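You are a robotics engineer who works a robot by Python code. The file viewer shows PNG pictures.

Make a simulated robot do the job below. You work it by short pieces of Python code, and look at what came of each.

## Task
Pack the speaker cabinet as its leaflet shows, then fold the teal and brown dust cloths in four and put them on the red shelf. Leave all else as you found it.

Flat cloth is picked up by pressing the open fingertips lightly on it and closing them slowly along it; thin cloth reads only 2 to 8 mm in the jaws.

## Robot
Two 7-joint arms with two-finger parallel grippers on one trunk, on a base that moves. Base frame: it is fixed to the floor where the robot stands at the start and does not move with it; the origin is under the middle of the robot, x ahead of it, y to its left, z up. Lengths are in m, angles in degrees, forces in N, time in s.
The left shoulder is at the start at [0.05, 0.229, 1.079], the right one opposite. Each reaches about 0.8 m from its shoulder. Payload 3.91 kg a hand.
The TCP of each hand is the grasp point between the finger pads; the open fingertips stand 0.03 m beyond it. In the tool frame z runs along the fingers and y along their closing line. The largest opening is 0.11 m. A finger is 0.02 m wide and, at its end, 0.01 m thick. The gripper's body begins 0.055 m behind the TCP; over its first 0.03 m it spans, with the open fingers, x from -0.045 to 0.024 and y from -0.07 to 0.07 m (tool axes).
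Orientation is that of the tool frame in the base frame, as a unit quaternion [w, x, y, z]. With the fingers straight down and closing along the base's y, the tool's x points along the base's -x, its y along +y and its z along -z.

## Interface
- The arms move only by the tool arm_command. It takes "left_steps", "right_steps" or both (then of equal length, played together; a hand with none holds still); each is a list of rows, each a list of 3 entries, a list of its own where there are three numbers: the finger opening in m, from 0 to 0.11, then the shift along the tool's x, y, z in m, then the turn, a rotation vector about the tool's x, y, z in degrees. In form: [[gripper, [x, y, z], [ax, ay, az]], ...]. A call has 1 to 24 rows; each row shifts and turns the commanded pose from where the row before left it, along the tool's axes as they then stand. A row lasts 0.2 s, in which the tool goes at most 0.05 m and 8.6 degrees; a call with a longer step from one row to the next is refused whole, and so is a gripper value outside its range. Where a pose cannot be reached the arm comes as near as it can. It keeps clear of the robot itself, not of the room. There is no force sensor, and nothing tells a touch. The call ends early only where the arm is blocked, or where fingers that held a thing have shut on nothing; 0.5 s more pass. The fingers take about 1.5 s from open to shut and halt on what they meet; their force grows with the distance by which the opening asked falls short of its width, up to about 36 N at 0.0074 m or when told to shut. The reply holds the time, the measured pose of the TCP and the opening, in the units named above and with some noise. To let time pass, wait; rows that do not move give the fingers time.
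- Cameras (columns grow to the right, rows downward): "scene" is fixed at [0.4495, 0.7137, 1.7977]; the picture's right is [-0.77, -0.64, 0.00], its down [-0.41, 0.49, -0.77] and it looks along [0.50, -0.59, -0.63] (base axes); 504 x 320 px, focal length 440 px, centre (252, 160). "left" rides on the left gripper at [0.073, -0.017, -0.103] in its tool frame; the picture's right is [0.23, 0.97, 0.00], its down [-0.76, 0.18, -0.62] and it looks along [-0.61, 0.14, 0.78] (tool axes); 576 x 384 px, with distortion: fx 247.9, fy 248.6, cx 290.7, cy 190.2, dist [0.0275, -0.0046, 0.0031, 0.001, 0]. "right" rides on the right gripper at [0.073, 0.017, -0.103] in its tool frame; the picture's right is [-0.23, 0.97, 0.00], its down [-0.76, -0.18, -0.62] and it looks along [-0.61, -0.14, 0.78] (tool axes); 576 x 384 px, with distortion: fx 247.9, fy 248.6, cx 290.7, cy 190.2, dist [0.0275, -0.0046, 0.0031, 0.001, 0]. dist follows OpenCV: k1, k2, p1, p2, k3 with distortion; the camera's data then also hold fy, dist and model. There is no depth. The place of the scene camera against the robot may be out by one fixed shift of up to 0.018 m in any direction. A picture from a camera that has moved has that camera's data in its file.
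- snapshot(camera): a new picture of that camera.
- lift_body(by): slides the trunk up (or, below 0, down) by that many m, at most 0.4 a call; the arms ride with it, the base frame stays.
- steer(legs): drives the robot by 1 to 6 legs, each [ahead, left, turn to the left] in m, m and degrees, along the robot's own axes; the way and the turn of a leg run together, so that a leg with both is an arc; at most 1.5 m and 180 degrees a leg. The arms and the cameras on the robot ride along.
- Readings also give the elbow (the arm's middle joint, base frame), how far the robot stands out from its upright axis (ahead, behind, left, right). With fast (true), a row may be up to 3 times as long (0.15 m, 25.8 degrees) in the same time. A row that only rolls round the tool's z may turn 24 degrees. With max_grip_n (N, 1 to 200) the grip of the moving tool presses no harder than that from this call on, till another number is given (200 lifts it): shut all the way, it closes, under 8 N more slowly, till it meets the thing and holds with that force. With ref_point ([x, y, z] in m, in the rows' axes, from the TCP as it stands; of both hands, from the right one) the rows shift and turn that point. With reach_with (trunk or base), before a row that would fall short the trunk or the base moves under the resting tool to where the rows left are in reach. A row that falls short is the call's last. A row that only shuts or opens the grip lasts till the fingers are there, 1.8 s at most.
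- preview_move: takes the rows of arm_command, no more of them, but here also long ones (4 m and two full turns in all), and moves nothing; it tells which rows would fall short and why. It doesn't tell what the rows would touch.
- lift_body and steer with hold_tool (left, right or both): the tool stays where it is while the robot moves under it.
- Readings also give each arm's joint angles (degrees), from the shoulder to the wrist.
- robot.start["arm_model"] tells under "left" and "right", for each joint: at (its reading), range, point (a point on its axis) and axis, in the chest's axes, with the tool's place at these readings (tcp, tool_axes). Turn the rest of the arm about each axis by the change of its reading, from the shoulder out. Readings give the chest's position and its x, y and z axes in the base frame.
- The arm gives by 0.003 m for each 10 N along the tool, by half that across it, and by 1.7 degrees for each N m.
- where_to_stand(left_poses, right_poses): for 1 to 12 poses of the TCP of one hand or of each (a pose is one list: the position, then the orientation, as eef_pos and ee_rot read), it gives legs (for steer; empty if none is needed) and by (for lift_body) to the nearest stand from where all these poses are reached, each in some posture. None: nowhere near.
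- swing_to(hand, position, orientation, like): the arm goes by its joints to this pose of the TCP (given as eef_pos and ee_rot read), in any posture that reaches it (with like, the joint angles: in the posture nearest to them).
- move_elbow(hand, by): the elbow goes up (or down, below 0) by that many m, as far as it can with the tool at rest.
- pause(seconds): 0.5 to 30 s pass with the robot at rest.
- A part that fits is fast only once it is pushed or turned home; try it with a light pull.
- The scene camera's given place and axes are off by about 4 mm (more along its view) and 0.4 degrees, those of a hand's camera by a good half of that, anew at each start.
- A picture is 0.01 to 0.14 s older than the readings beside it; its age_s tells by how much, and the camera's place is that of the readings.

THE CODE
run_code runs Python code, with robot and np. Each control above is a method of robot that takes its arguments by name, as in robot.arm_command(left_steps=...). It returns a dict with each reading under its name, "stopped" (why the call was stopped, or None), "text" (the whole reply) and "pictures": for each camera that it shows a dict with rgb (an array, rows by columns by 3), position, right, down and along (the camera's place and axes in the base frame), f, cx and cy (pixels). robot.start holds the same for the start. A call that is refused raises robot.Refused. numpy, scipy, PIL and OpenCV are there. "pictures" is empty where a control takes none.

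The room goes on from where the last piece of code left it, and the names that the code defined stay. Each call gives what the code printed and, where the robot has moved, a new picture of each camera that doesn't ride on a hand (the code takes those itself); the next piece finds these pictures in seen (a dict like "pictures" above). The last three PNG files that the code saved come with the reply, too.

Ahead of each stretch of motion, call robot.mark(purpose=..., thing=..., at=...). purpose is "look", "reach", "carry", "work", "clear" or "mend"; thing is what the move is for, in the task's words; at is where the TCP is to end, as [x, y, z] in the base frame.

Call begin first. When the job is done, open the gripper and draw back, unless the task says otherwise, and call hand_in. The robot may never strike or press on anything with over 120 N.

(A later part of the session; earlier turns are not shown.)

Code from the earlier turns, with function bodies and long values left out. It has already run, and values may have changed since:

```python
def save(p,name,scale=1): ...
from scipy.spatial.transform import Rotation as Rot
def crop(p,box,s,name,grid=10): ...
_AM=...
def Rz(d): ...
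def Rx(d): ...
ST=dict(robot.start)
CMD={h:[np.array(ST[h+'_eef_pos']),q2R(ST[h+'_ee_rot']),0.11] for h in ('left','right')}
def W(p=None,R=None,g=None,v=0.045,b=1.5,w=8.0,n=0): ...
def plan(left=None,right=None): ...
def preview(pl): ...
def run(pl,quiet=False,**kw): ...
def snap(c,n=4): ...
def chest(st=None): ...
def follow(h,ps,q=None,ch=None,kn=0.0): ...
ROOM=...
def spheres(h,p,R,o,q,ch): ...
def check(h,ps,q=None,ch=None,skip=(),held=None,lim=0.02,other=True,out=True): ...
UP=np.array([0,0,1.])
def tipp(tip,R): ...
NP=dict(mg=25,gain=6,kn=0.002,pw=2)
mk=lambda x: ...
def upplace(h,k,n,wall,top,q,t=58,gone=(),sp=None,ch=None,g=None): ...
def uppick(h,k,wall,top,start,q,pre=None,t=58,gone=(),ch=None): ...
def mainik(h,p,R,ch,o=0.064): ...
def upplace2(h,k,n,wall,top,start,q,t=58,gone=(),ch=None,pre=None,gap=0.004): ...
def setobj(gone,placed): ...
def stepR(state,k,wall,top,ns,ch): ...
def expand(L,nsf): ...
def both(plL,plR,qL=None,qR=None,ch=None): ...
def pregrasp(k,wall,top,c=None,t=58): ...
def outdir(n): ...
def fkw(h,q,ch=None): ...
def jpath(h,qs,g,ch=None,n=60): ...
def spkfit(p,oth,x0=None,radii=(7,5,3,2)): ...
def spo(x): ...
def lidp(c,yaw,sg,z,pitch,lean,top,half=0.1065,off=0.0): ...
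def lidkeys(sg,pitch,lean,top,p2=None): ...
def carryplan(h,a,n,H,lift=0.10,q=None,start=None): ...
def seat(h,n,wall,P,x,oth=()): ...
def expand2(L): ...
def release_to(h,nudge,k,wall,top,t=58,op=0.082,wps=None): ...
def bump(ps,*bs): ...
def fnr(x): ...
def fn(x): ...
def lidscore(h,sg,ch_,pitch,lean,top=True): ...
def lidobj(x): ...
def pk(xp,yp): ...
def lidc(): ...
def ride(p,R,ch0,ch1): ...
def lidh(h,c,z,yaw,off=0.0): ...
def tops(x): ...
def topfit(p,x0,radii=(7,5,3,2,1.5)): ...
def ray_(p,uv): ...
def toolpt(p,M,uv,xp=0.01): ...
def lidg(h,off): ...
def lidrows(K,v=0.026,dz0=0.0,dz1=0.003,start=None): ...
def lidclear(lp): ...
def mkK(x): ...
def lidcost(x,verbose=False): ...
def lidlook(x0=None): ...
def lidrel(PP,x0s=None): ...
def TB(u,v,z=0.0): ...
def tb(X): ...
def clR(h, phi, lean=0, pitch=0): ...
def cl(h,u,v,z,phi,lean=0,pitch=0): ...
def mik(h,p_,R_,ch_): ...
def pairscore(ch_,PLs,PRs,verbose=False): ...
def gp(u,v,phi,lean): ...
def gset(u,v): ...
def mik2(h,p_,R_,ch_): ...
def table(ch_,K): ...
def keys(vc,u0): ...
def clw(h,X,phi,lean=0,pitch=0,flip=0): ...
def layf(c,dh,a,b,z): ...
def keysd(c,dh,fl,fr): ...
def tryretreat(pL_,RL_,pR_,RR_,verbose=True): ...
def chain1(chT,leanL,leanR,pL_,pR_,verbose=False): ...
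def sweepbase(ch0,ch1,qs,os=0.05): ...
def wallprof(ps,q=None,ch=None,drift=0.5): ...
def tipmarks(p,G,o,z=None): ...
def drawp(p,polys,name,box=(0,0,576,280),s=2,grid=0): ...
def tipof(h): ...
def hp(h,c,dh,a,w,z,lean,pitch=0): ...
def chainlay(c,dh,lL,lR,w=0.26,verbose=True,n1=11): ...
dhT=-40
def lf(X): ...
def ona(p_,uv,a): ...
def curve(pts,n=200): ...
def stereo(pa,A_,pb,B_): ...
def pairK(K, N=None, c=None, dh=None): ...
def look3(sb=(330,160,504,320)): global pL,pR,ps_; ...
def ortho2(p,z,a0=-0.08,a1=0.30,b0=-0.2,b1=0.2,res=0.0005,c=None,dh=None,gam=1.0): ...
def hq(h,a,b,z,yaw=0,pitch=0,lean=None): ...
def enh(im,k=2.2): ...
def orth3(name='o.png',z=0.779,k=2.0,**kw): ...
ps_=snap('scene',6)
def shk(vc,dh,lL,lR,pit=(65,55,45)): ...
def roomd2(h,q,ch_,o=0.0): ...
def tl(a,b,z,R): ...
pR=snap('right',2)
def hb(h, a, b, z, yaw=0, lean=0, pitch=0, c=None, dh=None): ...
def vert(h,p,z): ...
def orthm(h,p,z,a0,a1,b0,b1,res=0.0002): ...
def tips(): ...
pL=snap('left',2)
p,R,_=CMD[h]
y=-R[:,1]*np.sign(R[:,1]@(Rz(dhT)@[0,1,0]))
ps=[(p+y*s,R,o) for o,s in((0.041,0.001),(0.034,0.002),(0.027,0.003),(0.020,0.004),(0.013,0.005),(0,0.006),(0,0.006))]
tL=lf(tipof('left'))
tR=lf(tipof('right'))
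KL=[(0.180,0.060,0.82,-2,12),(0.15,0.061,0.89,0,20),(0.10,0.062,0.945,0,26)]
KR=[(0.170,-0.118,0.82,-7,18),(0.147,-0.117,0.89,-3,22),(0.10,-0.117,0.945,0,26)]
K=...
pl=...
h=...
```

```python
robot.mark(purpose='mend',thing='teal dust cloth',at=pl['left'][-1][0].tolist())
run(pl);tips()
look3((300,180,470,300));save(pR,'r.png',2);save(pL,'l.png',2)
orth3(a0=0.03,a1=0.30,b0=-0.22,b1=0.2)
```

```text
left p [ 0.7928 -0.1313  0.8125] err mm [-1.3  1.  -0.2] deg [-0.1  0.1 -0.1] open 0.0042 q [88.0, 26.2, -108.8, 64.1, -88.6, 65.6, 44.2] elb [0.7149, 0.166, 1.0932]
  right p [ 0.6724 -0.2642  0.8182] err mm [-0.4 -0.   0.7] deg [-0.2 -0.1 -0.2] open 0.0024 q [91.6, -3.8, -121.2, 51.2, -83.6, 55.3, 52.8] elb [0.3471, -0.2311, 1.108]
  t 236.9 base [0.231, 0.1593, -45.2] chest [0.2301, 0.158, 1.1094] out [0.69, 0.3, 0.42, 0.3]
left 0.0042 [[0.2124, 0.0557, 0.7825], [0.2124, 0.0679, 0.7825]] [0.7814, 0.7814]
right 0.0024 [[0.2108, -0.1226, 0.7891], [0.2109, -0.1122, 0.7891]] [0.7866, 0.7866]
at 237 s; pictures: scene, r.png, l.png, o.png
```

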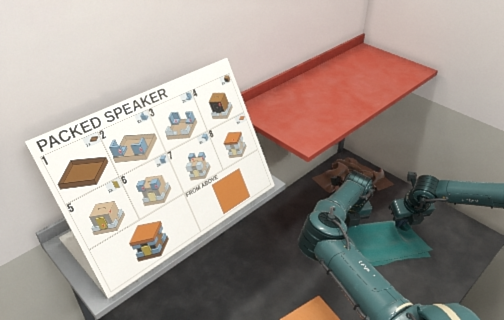

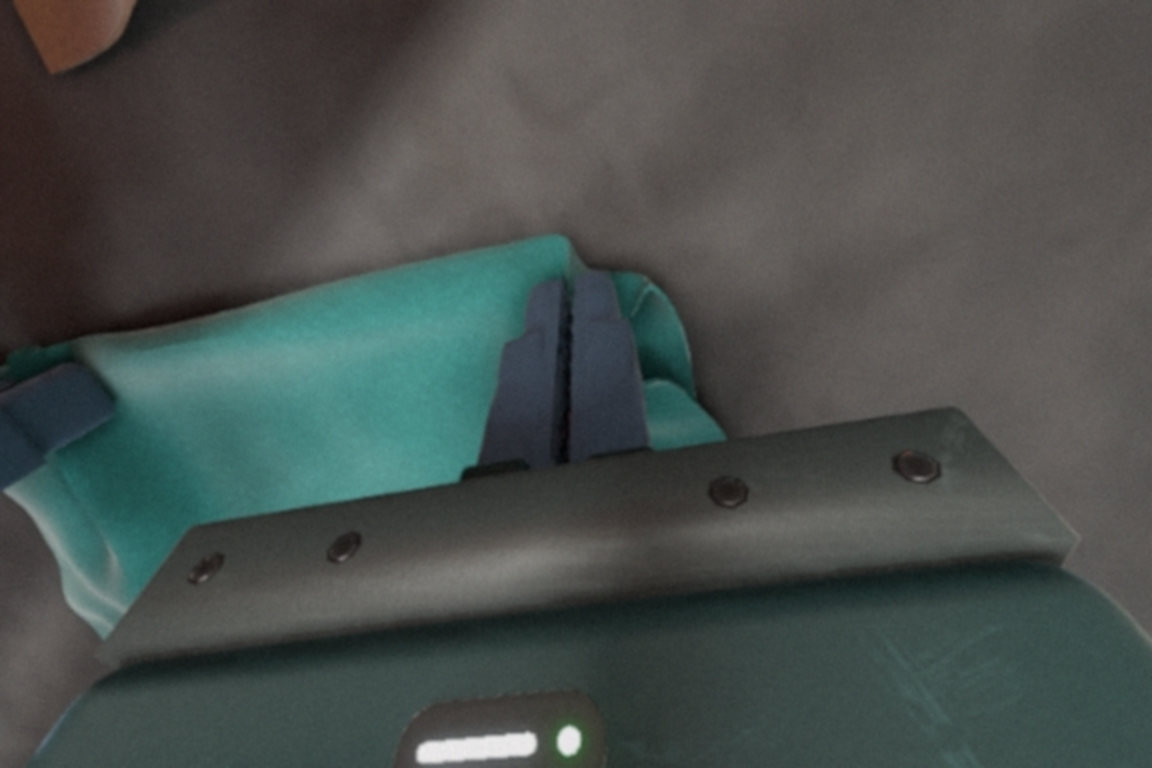

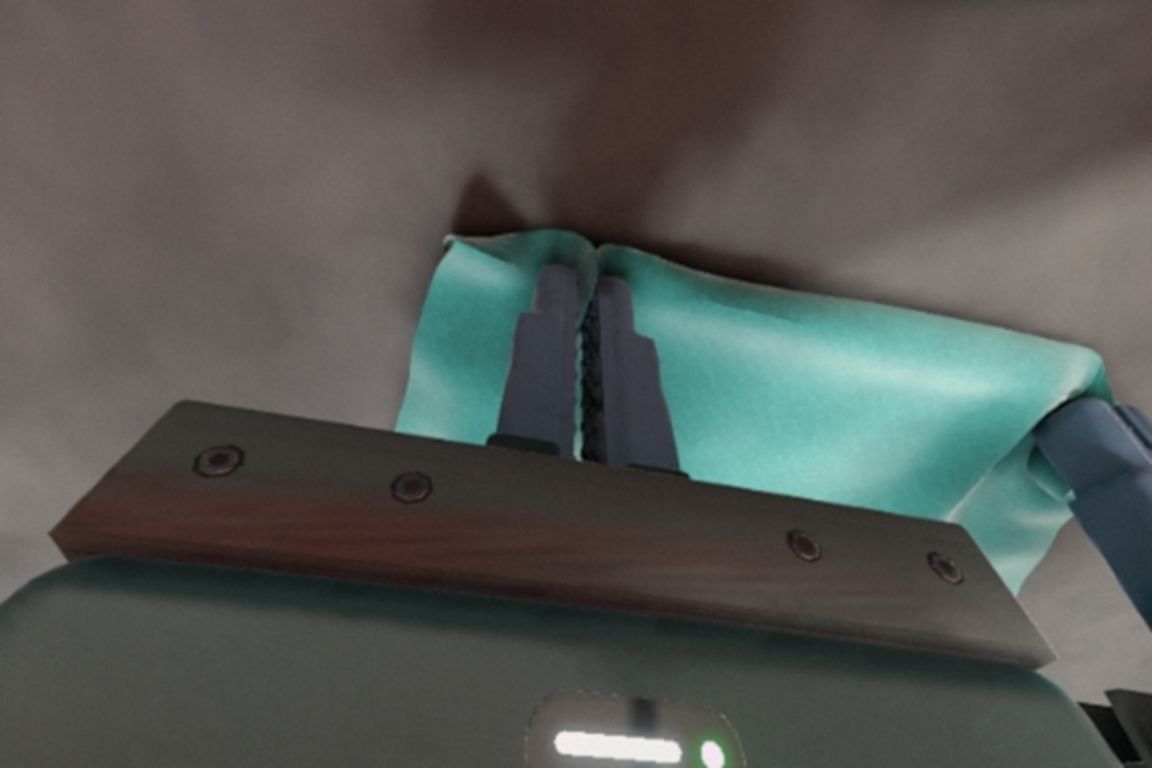

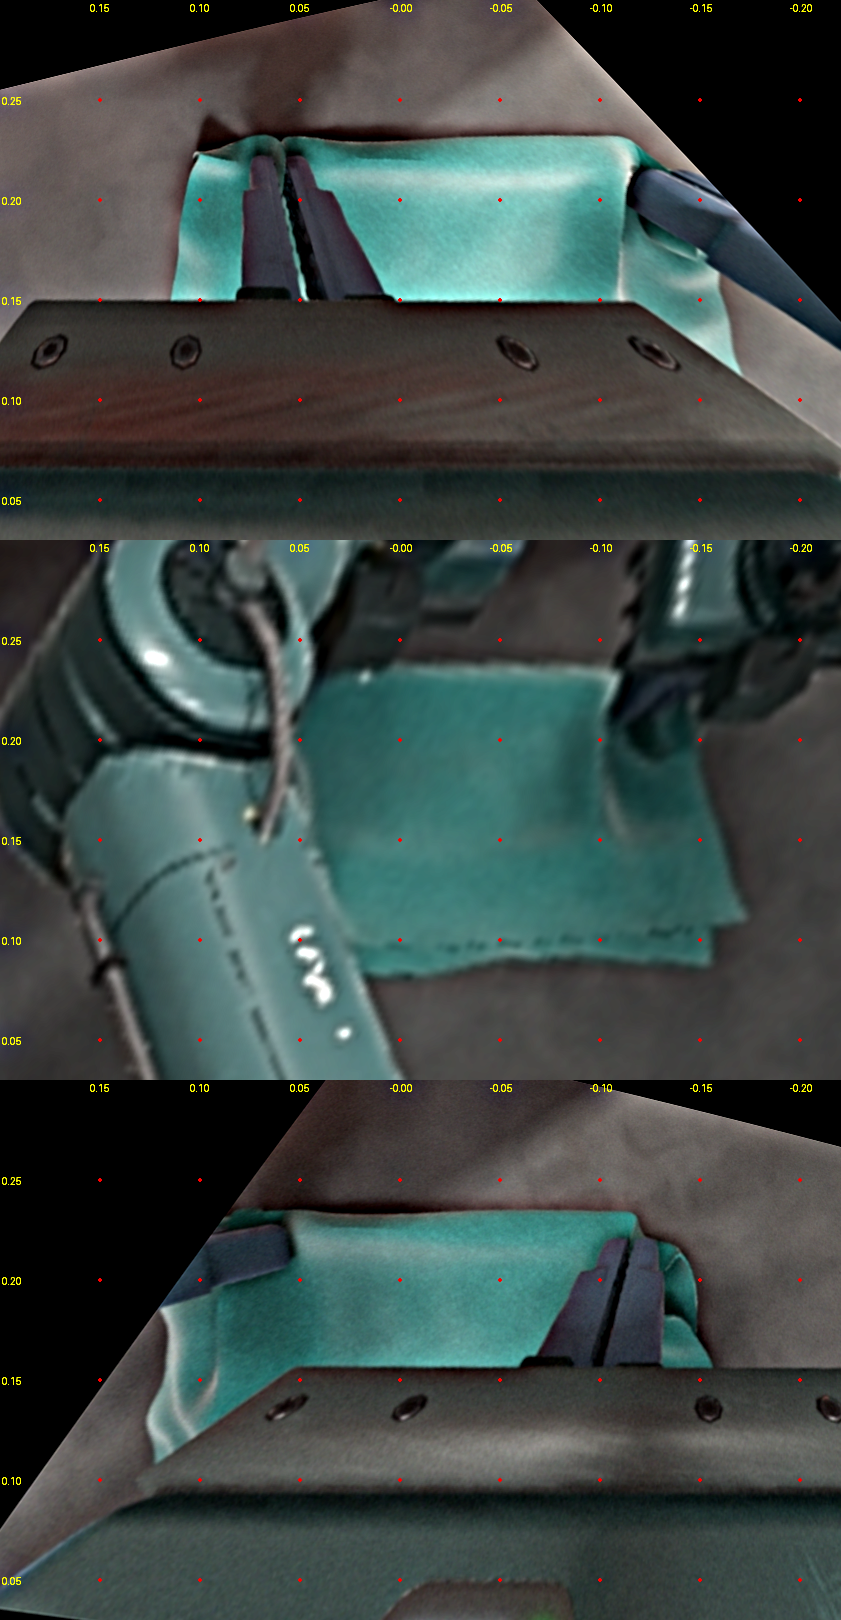

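```python
pl={}
for h,sg,oe,dz in(('left',1,0.042,0.0045),('right',-1,0.032,0.0045)):
    p,R,_=CMD[h];y=R[:,1]*np.sign(R[:,1]@(Rz(dhT)@[0,1,0]))*sg;o0=ST[h+'_opening'];ps=[(p-UP*dz,R,0.0)]
    for f in (0.25,0.5,0.75,1.0):
        o=max(0.013,o0+(oe-o0)*f);ps.append((p-UP*dz+y*((o-o0)/2+0.001),R,o))
    pl[h]=ps
robot.mark(purpose='work',thing='teal dust cloth',at=pl['left'][-1][0].tolist())
run(pl);tips()
look3((300,180,470,300));save(pR,'r.png',2);save(pL,'l.png',2)
orth3(a0=0.03,a1=0.30,b0=-0.22,b1=0.2)
```

```text
left p [ 0.8059 -0.1165  0.8084] err mm [-1.   0.5  0.2] deg [-0.1  0.1 -0. ] open 0.0416 q [87.7, 28.7, -108.8, 64.9, -88.7, 65.0, 42.6] elb [0.7191, 0.178, 1.0909]
  right p [ 0.6625 -0.2759  0.8132] err mm [-0.2  0.4  0.2] deg [-0.3 -0.  -0.3] open 0.0318 q [91.7, -1.5, -121.6, 53.3, -84.3, 54.3, 52.7] elb [0.339, -0.2411, 1.1081]
  t 238.2 base [0.231, 0.1593, -45.2] chest [0.2302, 0.158, 1.1094] out [0.68, 0.3, 0.43, 0.3]
left 0.0416 [[0.2129, 0.0568, 0.7785], [0.2129, 0.1064, 0.7784]] [0.7774, 0.7772]
right 0.0318 [[0.2107, -0.1526, 0.7841], [0.2109, -0.1128, 0.784]] [0.7816, 0.7815]
at 238 s; pictures: scene, r.png, l.png, o.png
```

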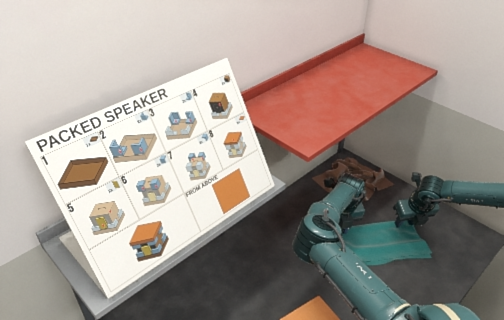

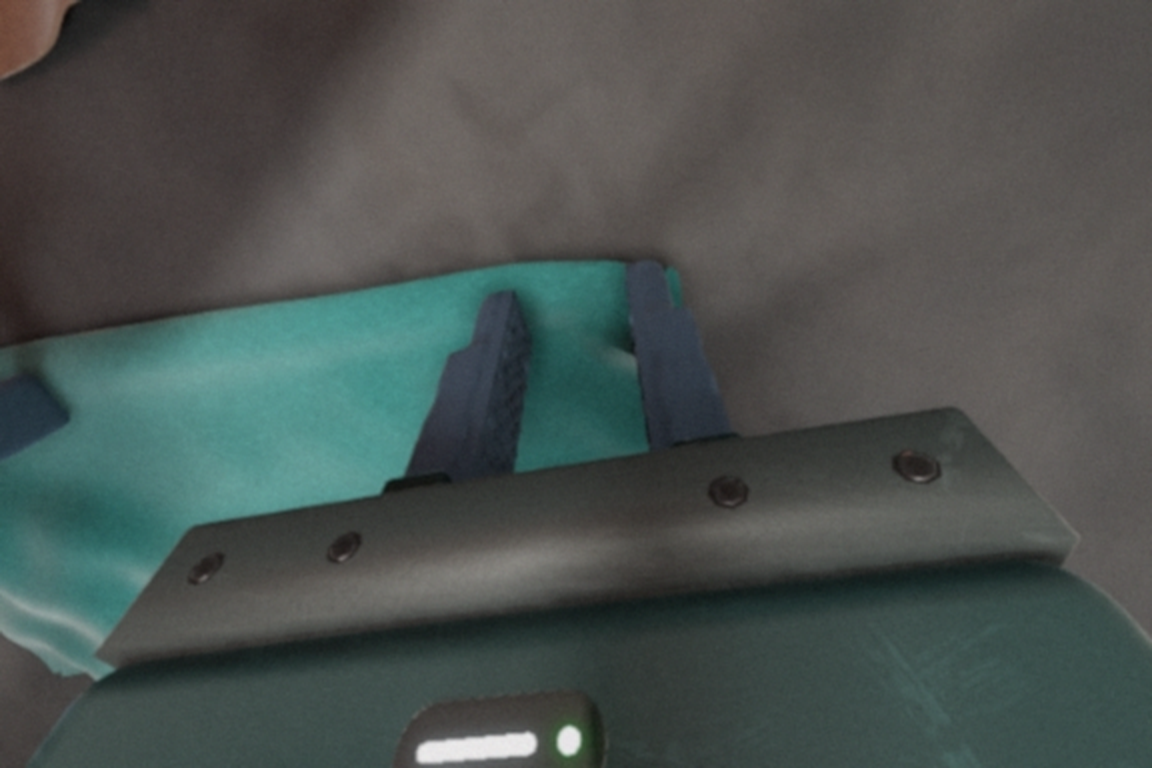

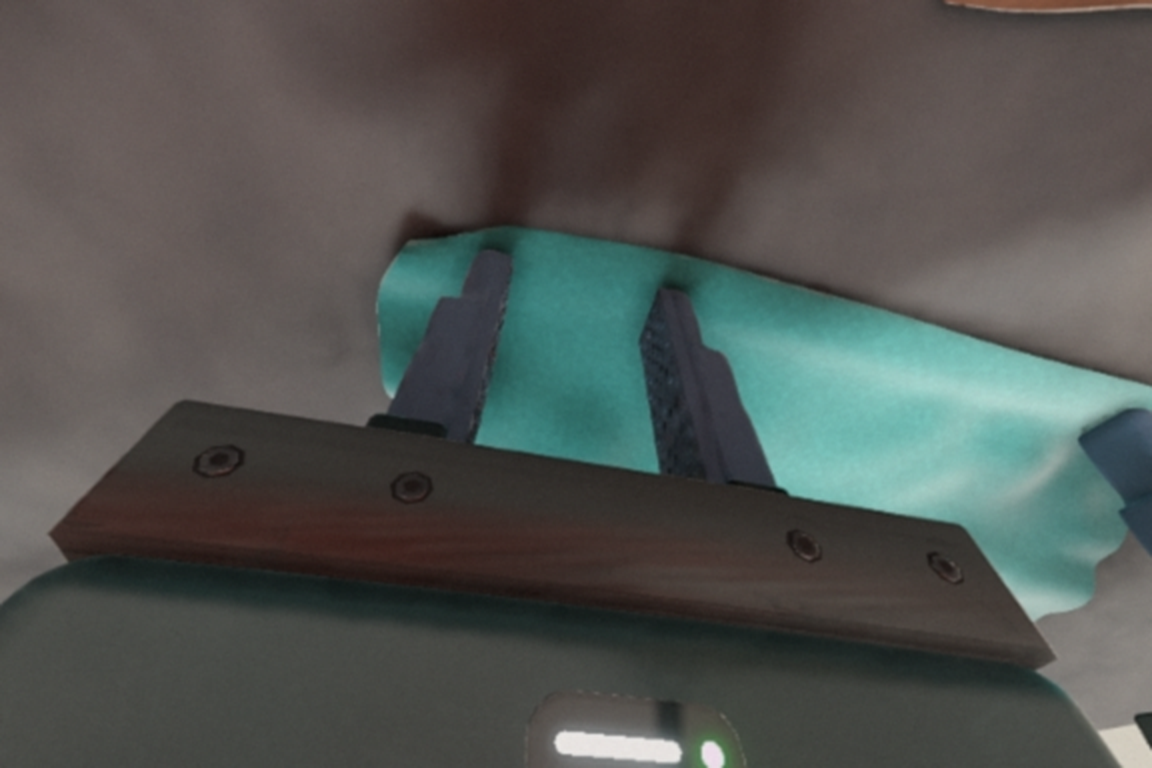

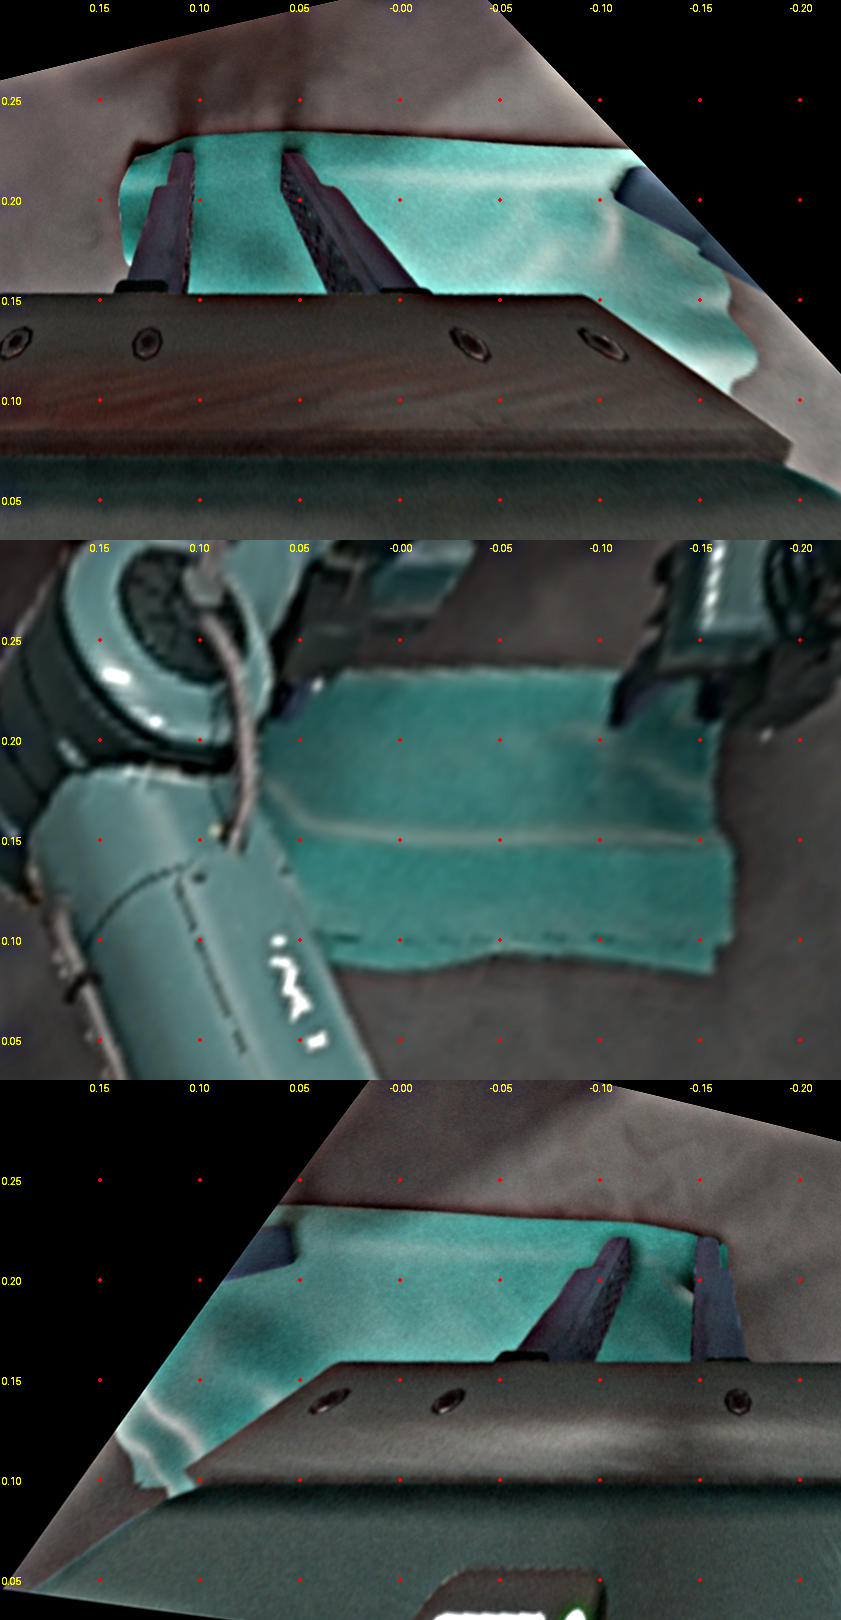

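```python
tL=lf(tipof('left'));tR=lf(tipof('right'));RL0=CMD['left'][1];RR0=CMD['right'][1]
for lL,lR in((0,26),(-5,22),(3,30),(-8,28)):
    GL=hb('left',0.211,-0.012,0.800,0,lL);GR=hb('right',0.119,-0.014,0.800,0,lR)
    pl=plan(left=[W(tl(tL[0],tL[1],tL[2]+0.022,RL0),RL0,0.042,v=0.014,b=1),W(*GL,0.06,v=0.02)],right=[W(tl(tR[0],tR[1],tR[2]+0.022,RR0),RR0,0.032,v=0.014,b=1),W(*hb('right',0.135,-0.08,0.808,0,(lR+18)/2),0.06,v=0.035,b=2),W(*GR,0.06,v=0.03)])
    print(lL,lR)
    for h in pl: check(h,pl[h],skip=('table',),other=False)
    both(pl['left'],pl['right'])
```

```text
0 26
  left n 7 ikerr 0.0001 margin [ 80.  34.  38.  44.  76.  39. 129.] qend [  87.   11. -106.   46.  -81.   76.   39.] {}
  right n 7 ikerr 0.0002 margin [68. 11. 22. 52. 65. 60. 82.] qend [ 100.  -12. -124.   75.  -99.   55.   90.] {}
  arms apart 0.026 6
-5 22
  left n 7 ikerr 0.0002 margin [ 80.  29.  38.  32.  76.  33. 129.] qend [  85.    6. -104.   34.  -77.   82.   32.] {}
  right n 7 ikerr 0.0002 margin [69. 11. 23. 52. 70. 59. 89.] qend [  99.  -12. -122.   71.  -94.   56.   83.] {}
  arms apart 0.017 6
3 30
  left n 7 ikerr 0.0001 margin [ 80.  36.  38.  50.  76.  42. 128.] qend [  87.   13. -106.   52.  -83.   73.   43.] {}
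  right n 7 ikerr 0.0002 margin [67. 11. 20. 52. 59. 60. 76.] qend [ 100.  -12. -125.   78. -105.   54.   96.] {}
  arms apart 0.029 6
-8 28
  left n 7 ikerr 0.0002 margin [ 80.  24.  38.  20.  76.  29. 129.] qend [  84.    1. -104.   22.  -76.   86.   26.] {}
  right n 7 ikerr 0.0002 margin [68. 11. 21. 52. 62. 60. 79.] qend [ 100.  -12. -125.   76. -102.   54.   93.] {}
  arms apart 0.017 6
at 238 s; pictures: none, as the robot has not moved
```

```python
def both2(plL,plR,qL=None,qR=None,ch=None,o=None):
    ch=ch or chest();QL,_=follow('left',plL,qL,ch);QR,_=follow('right',plR,qR,ch);out=[]
    for a,b,qa,qb in zip(plL,plR,QL,QR):
        X,r,NL=spheres('left',a[0],a[1],o or max(a[2],0.02),qa,ch);Y,s,NR=spheres('right',b[0],b[1],o or max(b[2],0.02),qb,ch);D=np.linalg.norm(X[:,None]-Y[None],axis=2)-r[:,None]-s
        i,j=np.unravel_index(D.argmin(),D.shape);out.append((round(float(D.min()),3),NL[i],NR[j]))
    return out
for lL,lR,pL_,pR_ in((0,26,0,0),(3,30,0,0),(5,36,0,0),(0,34,0,0),(0,40,0,0)):
    GL=hb('left',0.211,-0.012,0.800,0,lL,pL_);GR=hb('right',0.119,-0.014,0.800,0,lR,pR_)
    pl=plan(left=[W(tl(tL[0],tL[1],tL[2]+0.022,RL0),RL0,0.042,v=0.014,b=1),W(*GL,0.06,v=0.02)],right=[W(tl(tR[0],tR[1],tR[2]+0.022,RR0),RR0,0.032,v=0.014,b=1),W(*hb('right',0.135,-0.08,0.808,0,(lR+18)/2),0.06,v=0.035,b=2),W(*GR,0.06,v=0.03)])
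    print(lL,lR,both2(pl['left'],pl['right'])[-2:])
```

```text
0 26 [(0.036, 'flange', 'cam'), (0.026, 'flange', 'cam')]
3 30 [(0.037, 'flange', 'cam'), (0.029, 'flange', 'cam')]
5 36 [(0.044, 'flange', 'cam'), (0.04, 'flange', 'cam')]
0 34 [(0.048, 'body', 'cam'), (0.048, 'fore', 'cam')]
0 40 [(0.057, 'body', 'cam'), (0.057, 'fore', 'cam')]
at 238 s; pictures: none, as the robot has not moved
```

```python
lL,lR=0,30
GL=hb('left',0.211,-0.012,0.798,-1,lL);GR=hb('right',0.122,-0.014,0.800,-1,lR)
pl=plan(left=[W(tl(tL[0],tL[1],tL[2]+0.022,RL0),RL0,0.042,v=0.014,b=1),W(*GL,0.06,v=0.02)],right=[W(tl(tR[0],tR[1],tR[2]+0.022,RR0),RR0,0.032,v=0.014,b=1),W(*hb('right',0.138,-0.08,0.810,0,26),0.06,v=0.035,b=2),W(*GR,0.06,v=0.03)])
print(both2(pl['left'],pl['right'])[-2:]);t=preview(pl);print(t[:300])
if t.startswith('every row'):
    robot.mark(purpose='reach',thing='teal dust cloth',at=GL[0].tolist())
    run(pl);tips()
    look3((300,180,470,300));save(pR,'r.png',2);save(pL,'l.png',2)
    orth3(a0=0.03,a1=0.30,b0=-0.22,b1=0.2)
```

```text
[(0.042, 'flange', 'cam'), (0.035, 'flange', 'cam')]
every row is in reach
  left p [ 0.7444 -0.1877  0.8253] err mm [-1.5  0.7  0.3] deg [-0.3  0.2  0.1] open 0.0598 q [86.3, 11.5, -105.2, 46.9, -81.4, 75.7, 39.0] elb [0.6749, 0.0969, 1.085]
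  right p [ 0.665  -0.1228  0.8282] err mm [-0.1  0.1 -0.8] deg [-0.4 -0.1 -0.3] open 0.0595 q [95.8, -10.5, -120.1, 76.2, -110.3, 59.9, 95.0] elb [0.3681, -0.201, 1.1309]
  t 240.1 base [0.231, 0.1594, -45.2] chest [0.2302, 0.1578, 1.1102] out [0.71, 0.3, 0.34, 0.3]
left 0.0598 [[0.2069, -0.0465, 0.7955], [0.2079, 0.0213, 0.7951]] [0.7955, 0.795]
right 0.0595 [[0.1195, -0.0479, 0.8014], [0.121, 0.0196, 0.8012]] [0.7974, 0.7971]
at 240 s; pictures: scene, r.png, l.png, o.png
```

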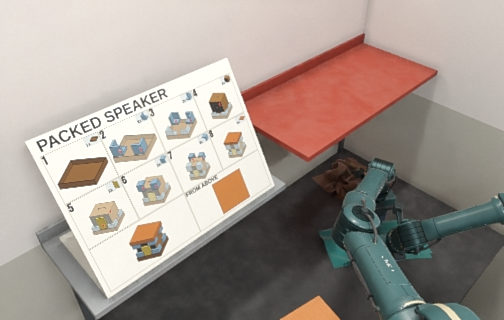

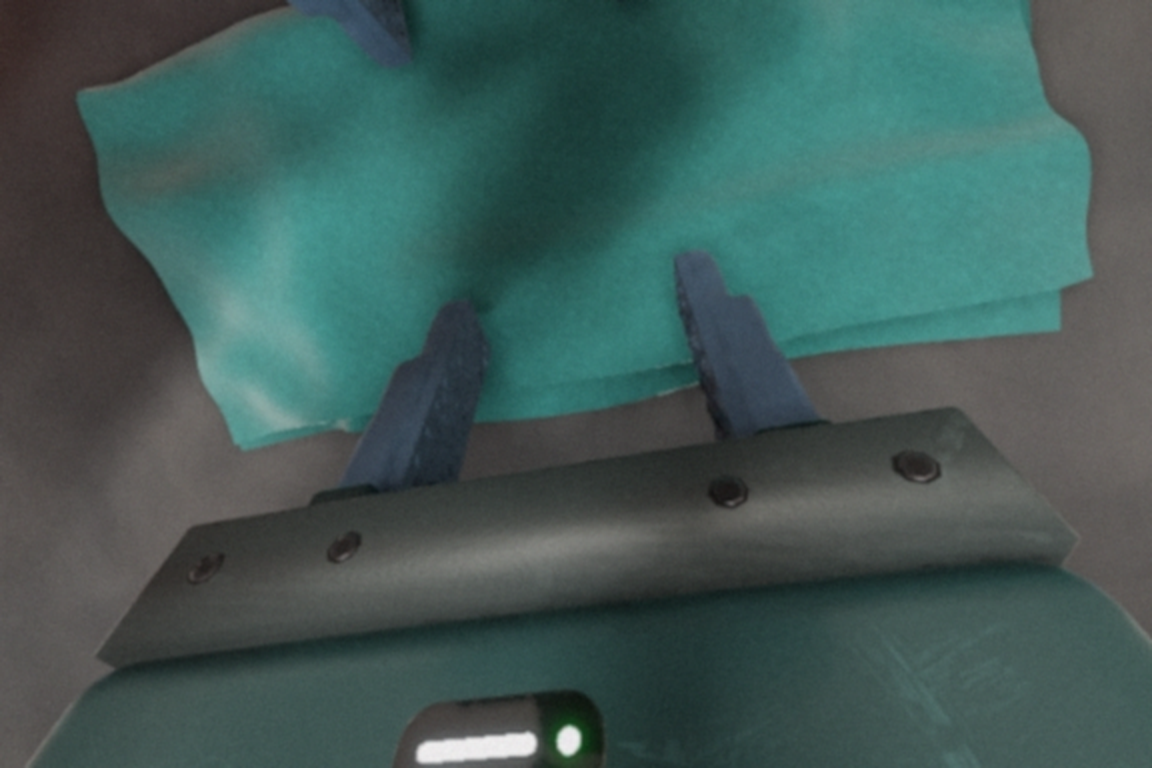

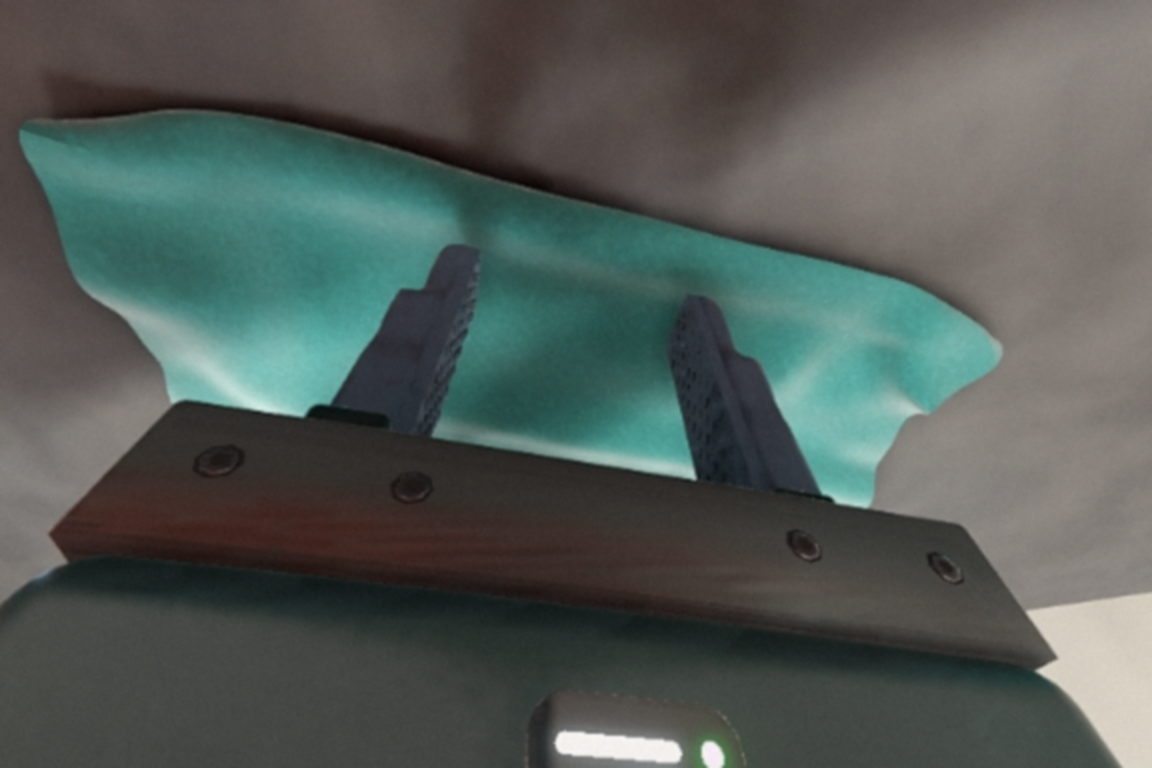

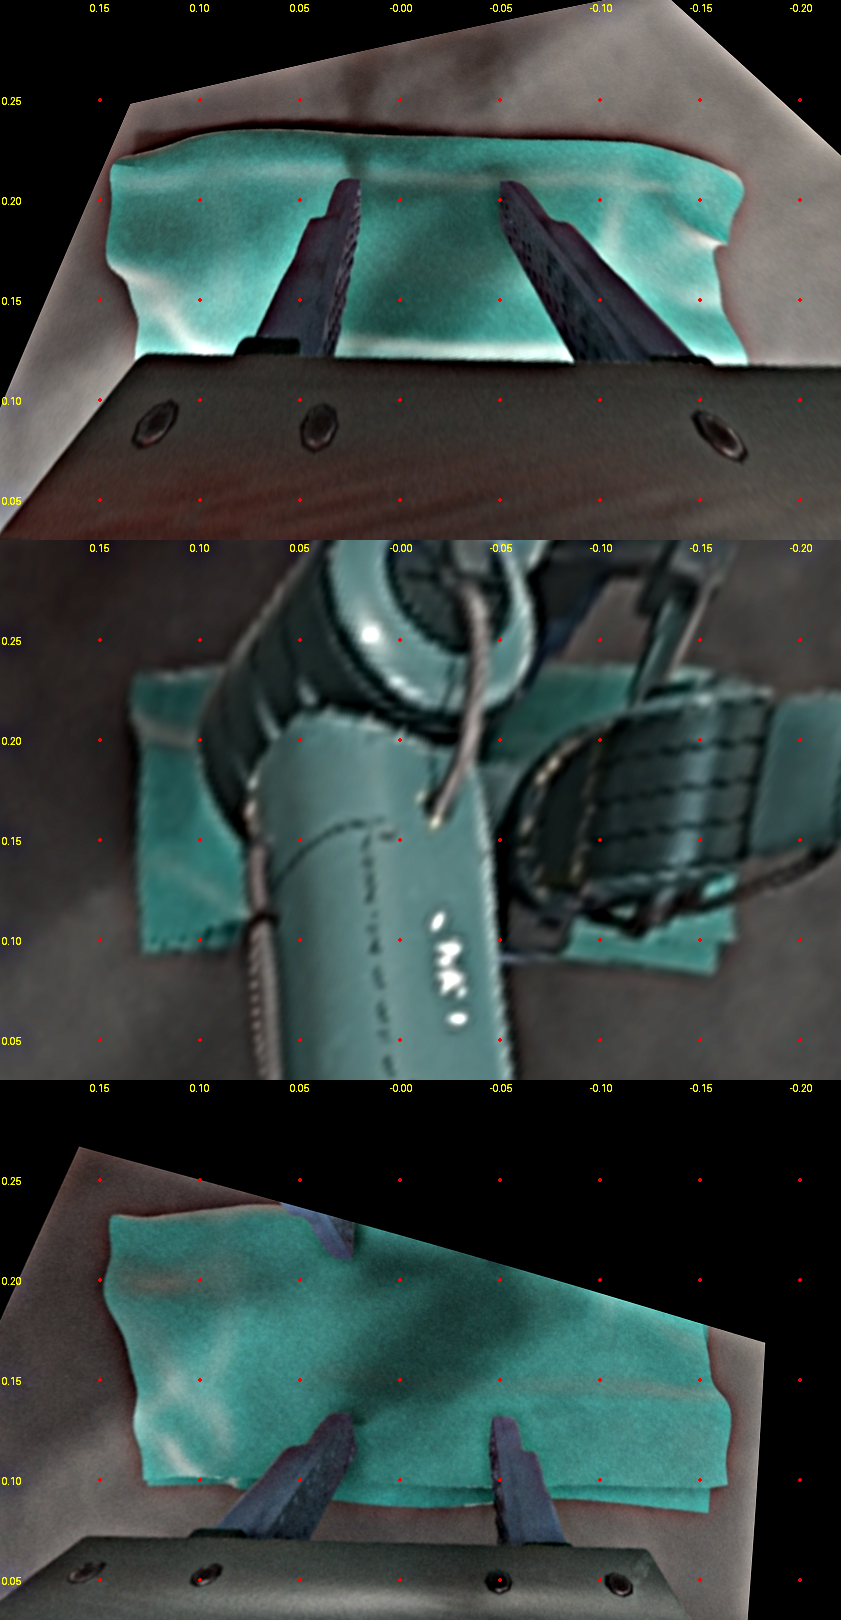

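```python
pl={'left':[hb('left',0.2135,-0.013,z,-1,0)+(0.06,) for z in(0.788,0.782,0.7785)],'right':[hb('right',0.121,-0.015,z,-1,30)+(0.06,) for z in(0.791,0.785,0.7820)]}
robot.mark(purpose='reach',thing='teal dust cloth',at=pl['left'][-1][0].tolist())
run(pl);tips()
```

```text
left p [ 0.7457 -0.1901  0.8067] err mm [-1.5  0.7  1.2] deg [-0.2  0.1  0.1] open 0.0598 q [84.2, 9.8, -105.4, 43.2, -81.7, 74.5, 37.3] elb [0.6679, 0.0898, 1.0731]
  right p [ 0.6639 -0.1228  0.8125] err mm [0.2 0.2 1.5] deg [-0.5 -0.3 -0.3] open 0.0595 q [92.3, -9.8, -118.9, 75.4, -114.2, 60.7, 95.2] elb [0.3662, -0.2039, 1.112]
  t 241.1 base [0.231, 0.1593, -45.2] chest [0.2297, 0.1579, 1.109] out [0.71, 0.3, 0.33, 0.3]
left 0.0598 [[0.2094, -0.0474, 0.7768], [0.2105, 0.0204, 0.7766]] [0.7768, 0.7765]
right 0.0595 [[0.1187, -0.0485, 0.7857], [0.1203, 0.0189, 0.7856]] [0.7817, 0.7815]
at 241 s; pictures: scene
```

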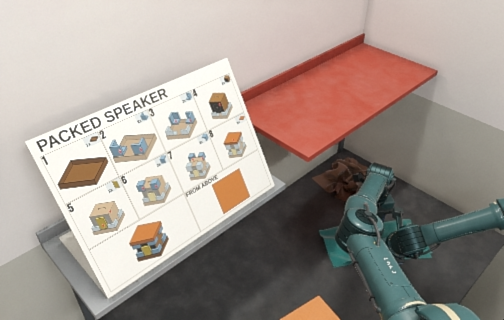

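```python
pl={h:[(CMD[h][0]-UP*0.0003,CMD[h][1],o) for o in(0.050,0.040,0.030,0.020,0.012,0,0)] for h in('left','right')}
robot.mark(purpose='work',thing='teal dust cloth',at=pl['left'][-1][0].tolist())
run(pl);tips()
look3((300,180,470,300));save(pR,'r.png',2);save(pL,'l.png',2)
orth3(a0=0.03,a1=0.30,b0=-0.22,b1=0.2)
```

```text
left p [ 0.7456 -0.1904  0.8073] err mm [-1.6  0.4  2.1] deg [-0.4  0.2  0.1] open 0.0038 q [84.3, 9.8, -105.3, 43.2, -81.6, 74.6, 37.2] elb [0.6679, 0.0898, 1.0731]
  right p [ 0.6639 -0.1227  0.8124] err mm [0.2 0.3 1.7] deg [-0.5 -0.2 -0.3] open 0.0105 q [92.2, -10.0, -118.9, 75.2, -114.2, 61.0, 95.0] elb [0.3671, -0.204, 1.1111]
  t 244.9 base [0.231, 0.1593, -45.2] chest [0.2296, 0.1582, 1.1088] out [0.71, 0.3, 0.33, 0.3]
left 0.0038 [[0.21, -0.0198, 0.7773], [0.2102, -0.008, 0.7773]] [0.7773, 0.7772]
right 0.0105 [[0.1192, -0.024, 0.7856], [0.1196, -0.0056, 0.7855]] [0.7815, 0.7814]
at 245 s; pictures: scene, r.png, l.png, o.png
```

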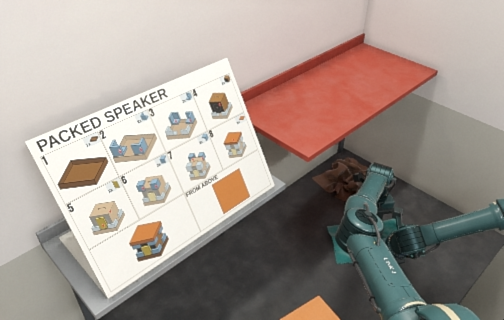

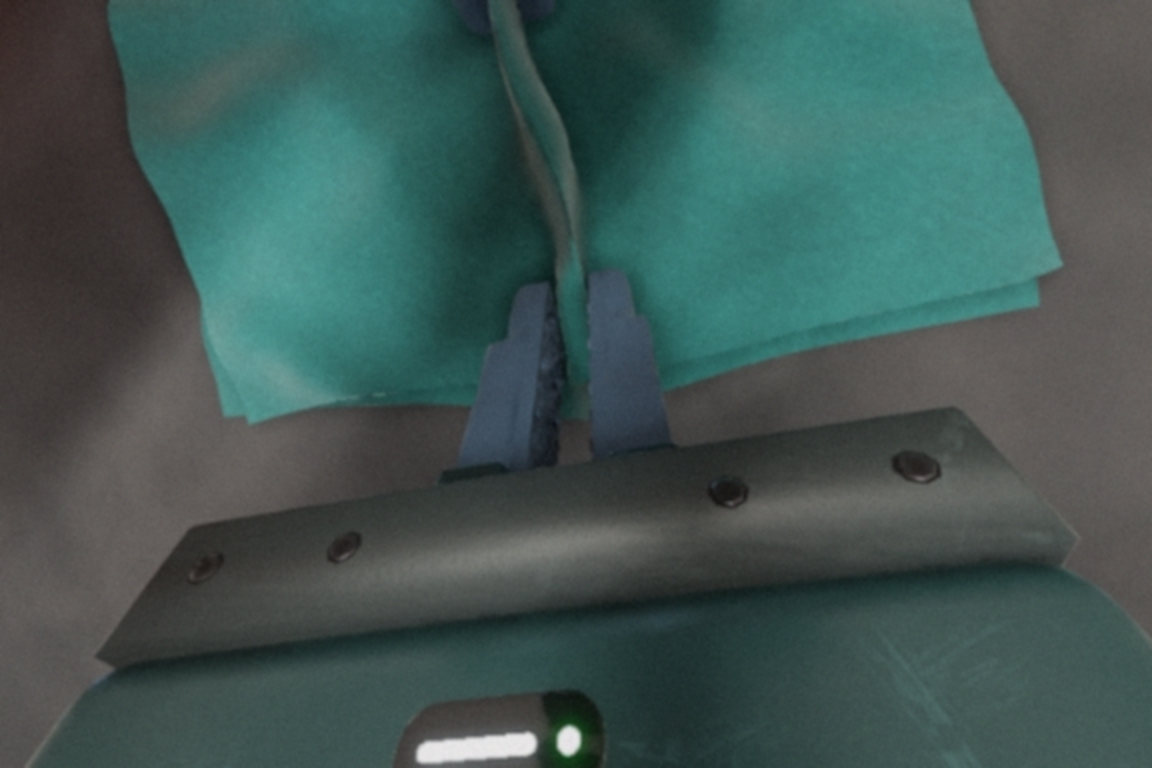

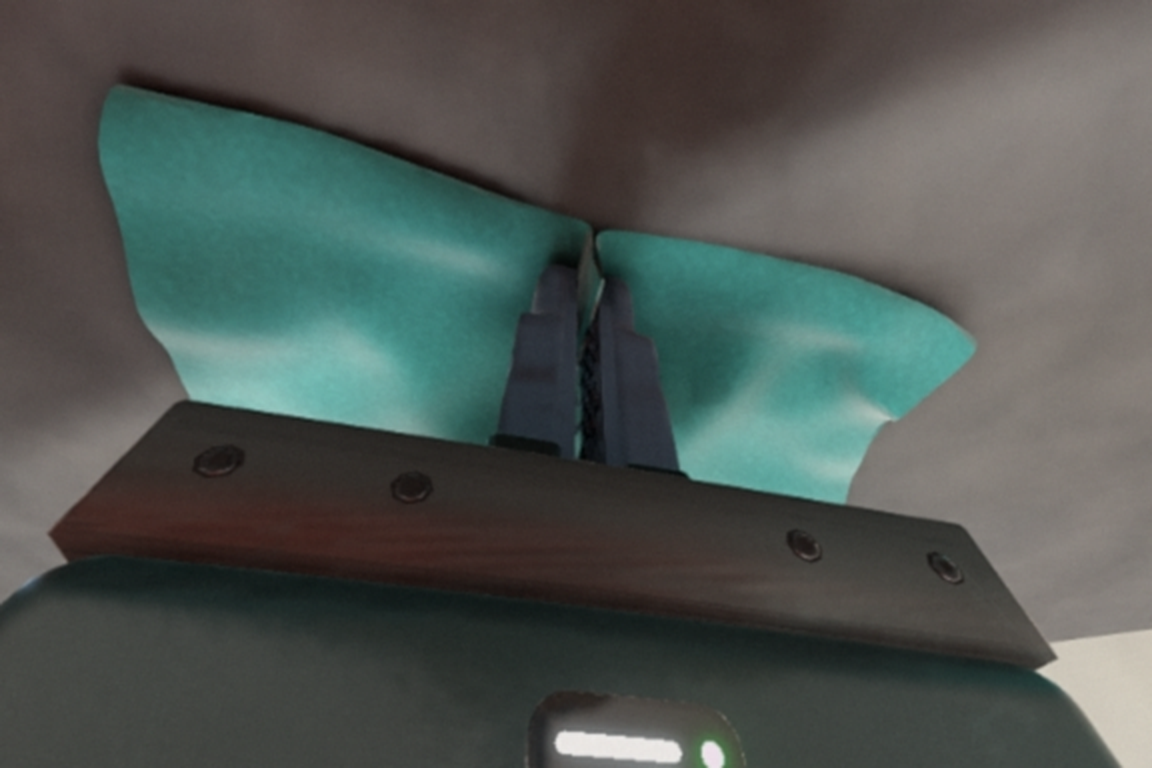

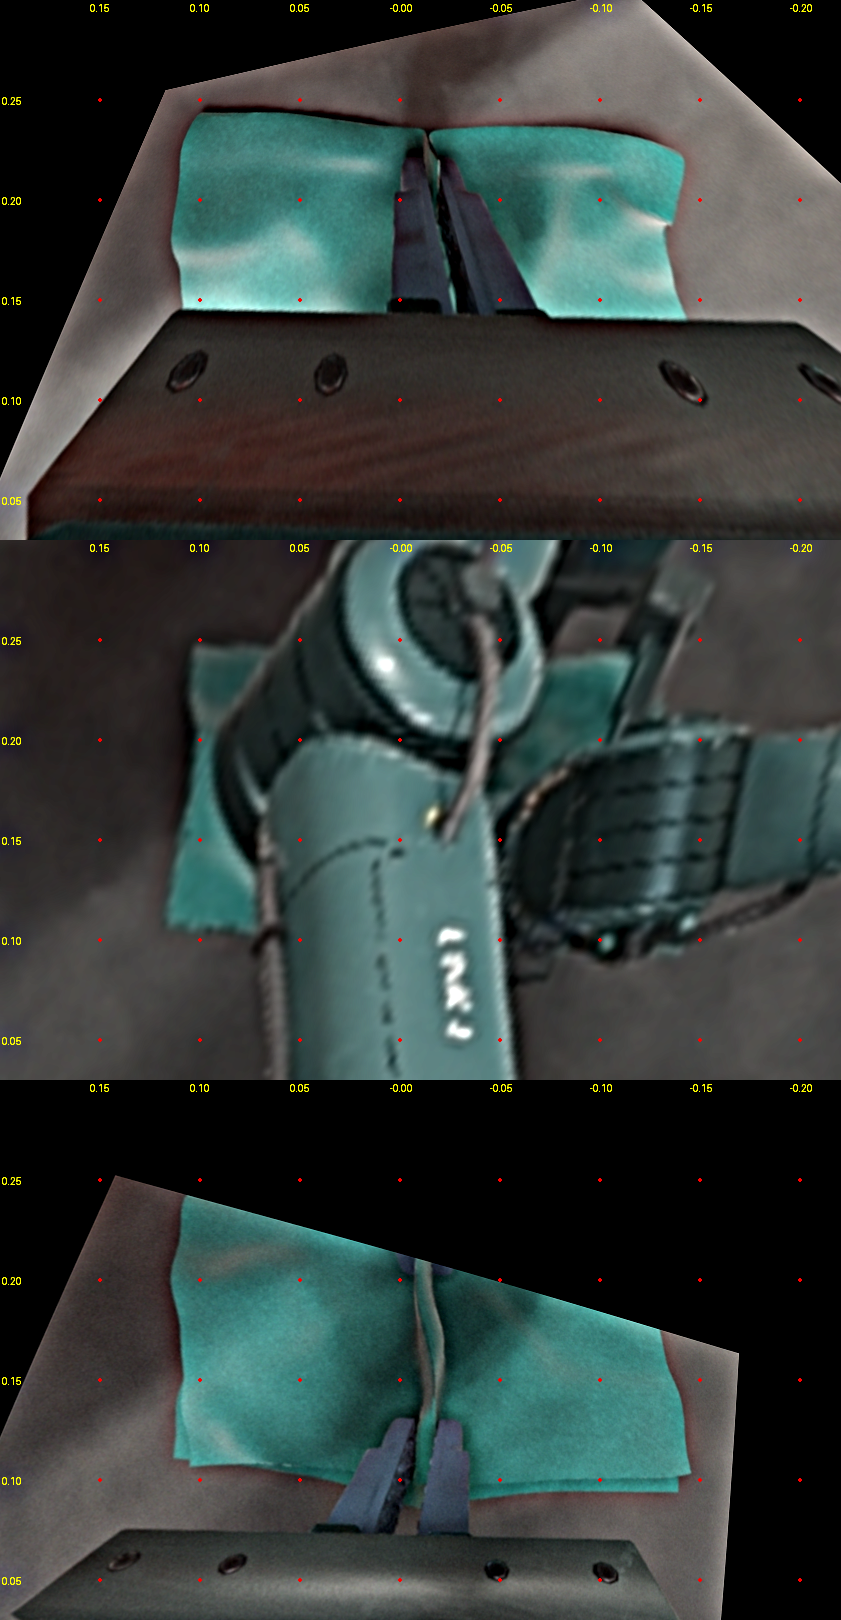

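```python
r=robot.snapshot(camera='right');print({k:v for k,v in r.items() if 'open' in k or k=='time'});print(r['text'][:600])
pR=snap('right',3);crop(pR,(240,110,340,240),8,'r.png',0)
```

```text
{}
taken
at 245 s; pictures: r.png
```

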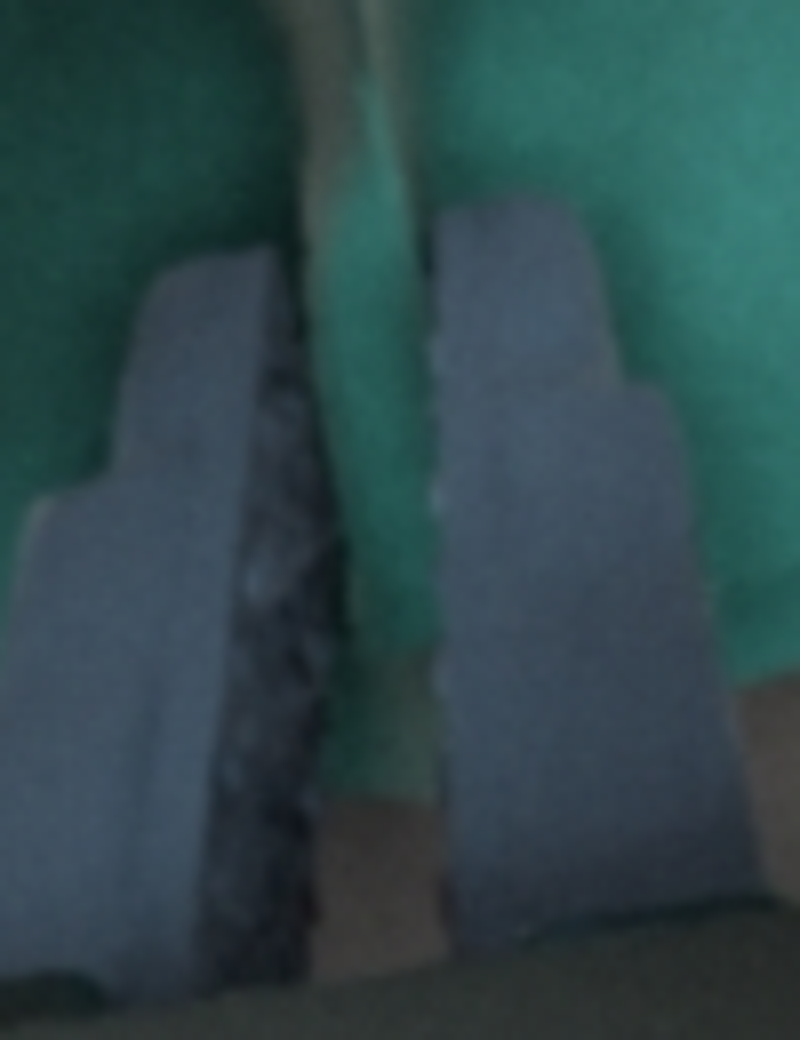

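```python
def pair(c,phi,s,lL,lR,pitch,dzR=0.009):
    d=Rz(phi)@[1,0,0];c=np.asarray(c,float)
    RL_=clR('left',phi,lL,pitch);RR_=clR('right',phi,lR,pitch)@Rz(180)
    up=Rot.from_rotvec(d*np.radians(-pitch)).apply(UP)
    return {'left':tipp(c+d*s/2-UP*0.003,RL_),'right':tipp(c-d*s/2+UP*0.003+up*0.005*lR/30,RR_)}
def pairpath(K,start,v=0.04,w=7.5):
    # K rows: x,y,z,phi,s,lL,lR,pitch ; smooth spline through them, resampled to row limits
    from scipy.interpolate import PchipInterpolator
    K=np.array([start]+K,float);d=np.r_[0,np.cumsum([max(np.linalg.norm(b[:3]-a[:3])/v,np.hypot(b[3]-a[3],b[7]-a[7])/w,0.3) for a,b in zip(K[:-1],K[1:])])]
    f=PchipInterpolator(d,K);tt=np.linspace(0,d[-1],300);P=[pair(k[:3],*k[3:]) for k in f(tt)]
    st=[max(max(np.linalg.norm(b[h][0]-a[h][0])/v,np.degrees(Rot.from_matrix(a[h][1].T@b[h][1]).magnitude())/w) for h in a) for a,b in zip(P[:-1],P[1:])]
    T_=np.r_[0,np.cumsum(st)];N=int(np.ceil(T_[-1]));ks=f(np.interp(np.arange(1,N+1)/N*T_[-1],T_,tt))
    out={h:[pair(k[:3],*k[3:])[h]+(0.0,) for k in ks] for h in('left','right')}
    return out,ks
cP=(tipof('left')+tipof('right'))/2;k0=np.r_[cP[:2],0.7782,dhT-1,0.0925,0,30,0]
P=pair(k0[:3],*k0[3:]);print([(P[h][0]-CMD[h][0]).round(4) for h in P],[np.degrees(Rot.from_matrix(P[h][1]@CMD[h][1].T).magnitude()).round(2) for h in P])
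print('T',tb([0.231,0.159,0]),'S',tb([0.277,0.12,0]),tb([0.271,0.061,0]),tb([0.259,-0.059,0]),'pinch',tb(cP),'elbR',tb(ST['right_elbow']))
print(_AM['left']['rng'].T,_AM['right']['rng'].T, NP)
print(ROOM['red'],ROOM['leaf'],ROOM['grey'])
```

```text
[array([-0.0012, -0.0014,  0.    ]), array([0.0012, 0.0014, 0.0015])] [np.float64(0.0), np.float64(0.0)]
T [-0.24024528  0.57375749  0.        ] S [-0.19041678  0.53977944  0.        ] [-0.19020996  0.48047548  0.        ] [-0.18958703  0.35987851  0.        ] pinch [0.27079299 0.30485246 0.77995   ] elbR [-0.06690739  0.22697236  1.1111    ]
[[ -66.  -23. -147.    2. -164. -115. -172.]
 [ 170.  147.  147.  144.  164.  115.  172.]] [[ -66.  -23. -147.    2. -164. -115. -172.]
 [ 170.  147.  147.  144.  164.  115.  172.]] {'mg': 20, 'gain': 35, 'kn': 0.0, 'pw': 1}
(array([ 0.40989, -0.43672,  0.     ]), array([[ 0.9945219 ,  0.10452846,  0.        ],
       [-0.10452846,  0.9945219 ,  0.        ],
       [ 0.        ,  0.        ,  1.        ]]), ([(array([0.35 , 0.   , 1.175]), array([0.61 , 0.565, 1.197]))], None)) (array([ 0.79775354, -0.4774861 ,  1.118     ]), array([[ 0.92210464,  0.10452846,  0.37255446],
       [-0.0969171 ,  0.9945219 , -0.03915705],
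       [-0.37460659,  0.        ,  0.92718385]]), ([(array([-0.005,  0.6  ,  0.   ]), array([0.1 , 1.05, 0.33]))], None)) (array([ 0.40989, -0.43672,  0.     ]), array([[ 0.9945219 ,  0.10452846,  0.        ],
       [-0.10452846,  0.9945219 ,  0.        ],
       [ 0.        ,  0.        ,  1.        ]]), ([(array([0.378, 0.585, 1.095]), array([0.61 , 1.065, 1.118]))], None))
at 245 s; pictures: none, as the robot has not moved
```

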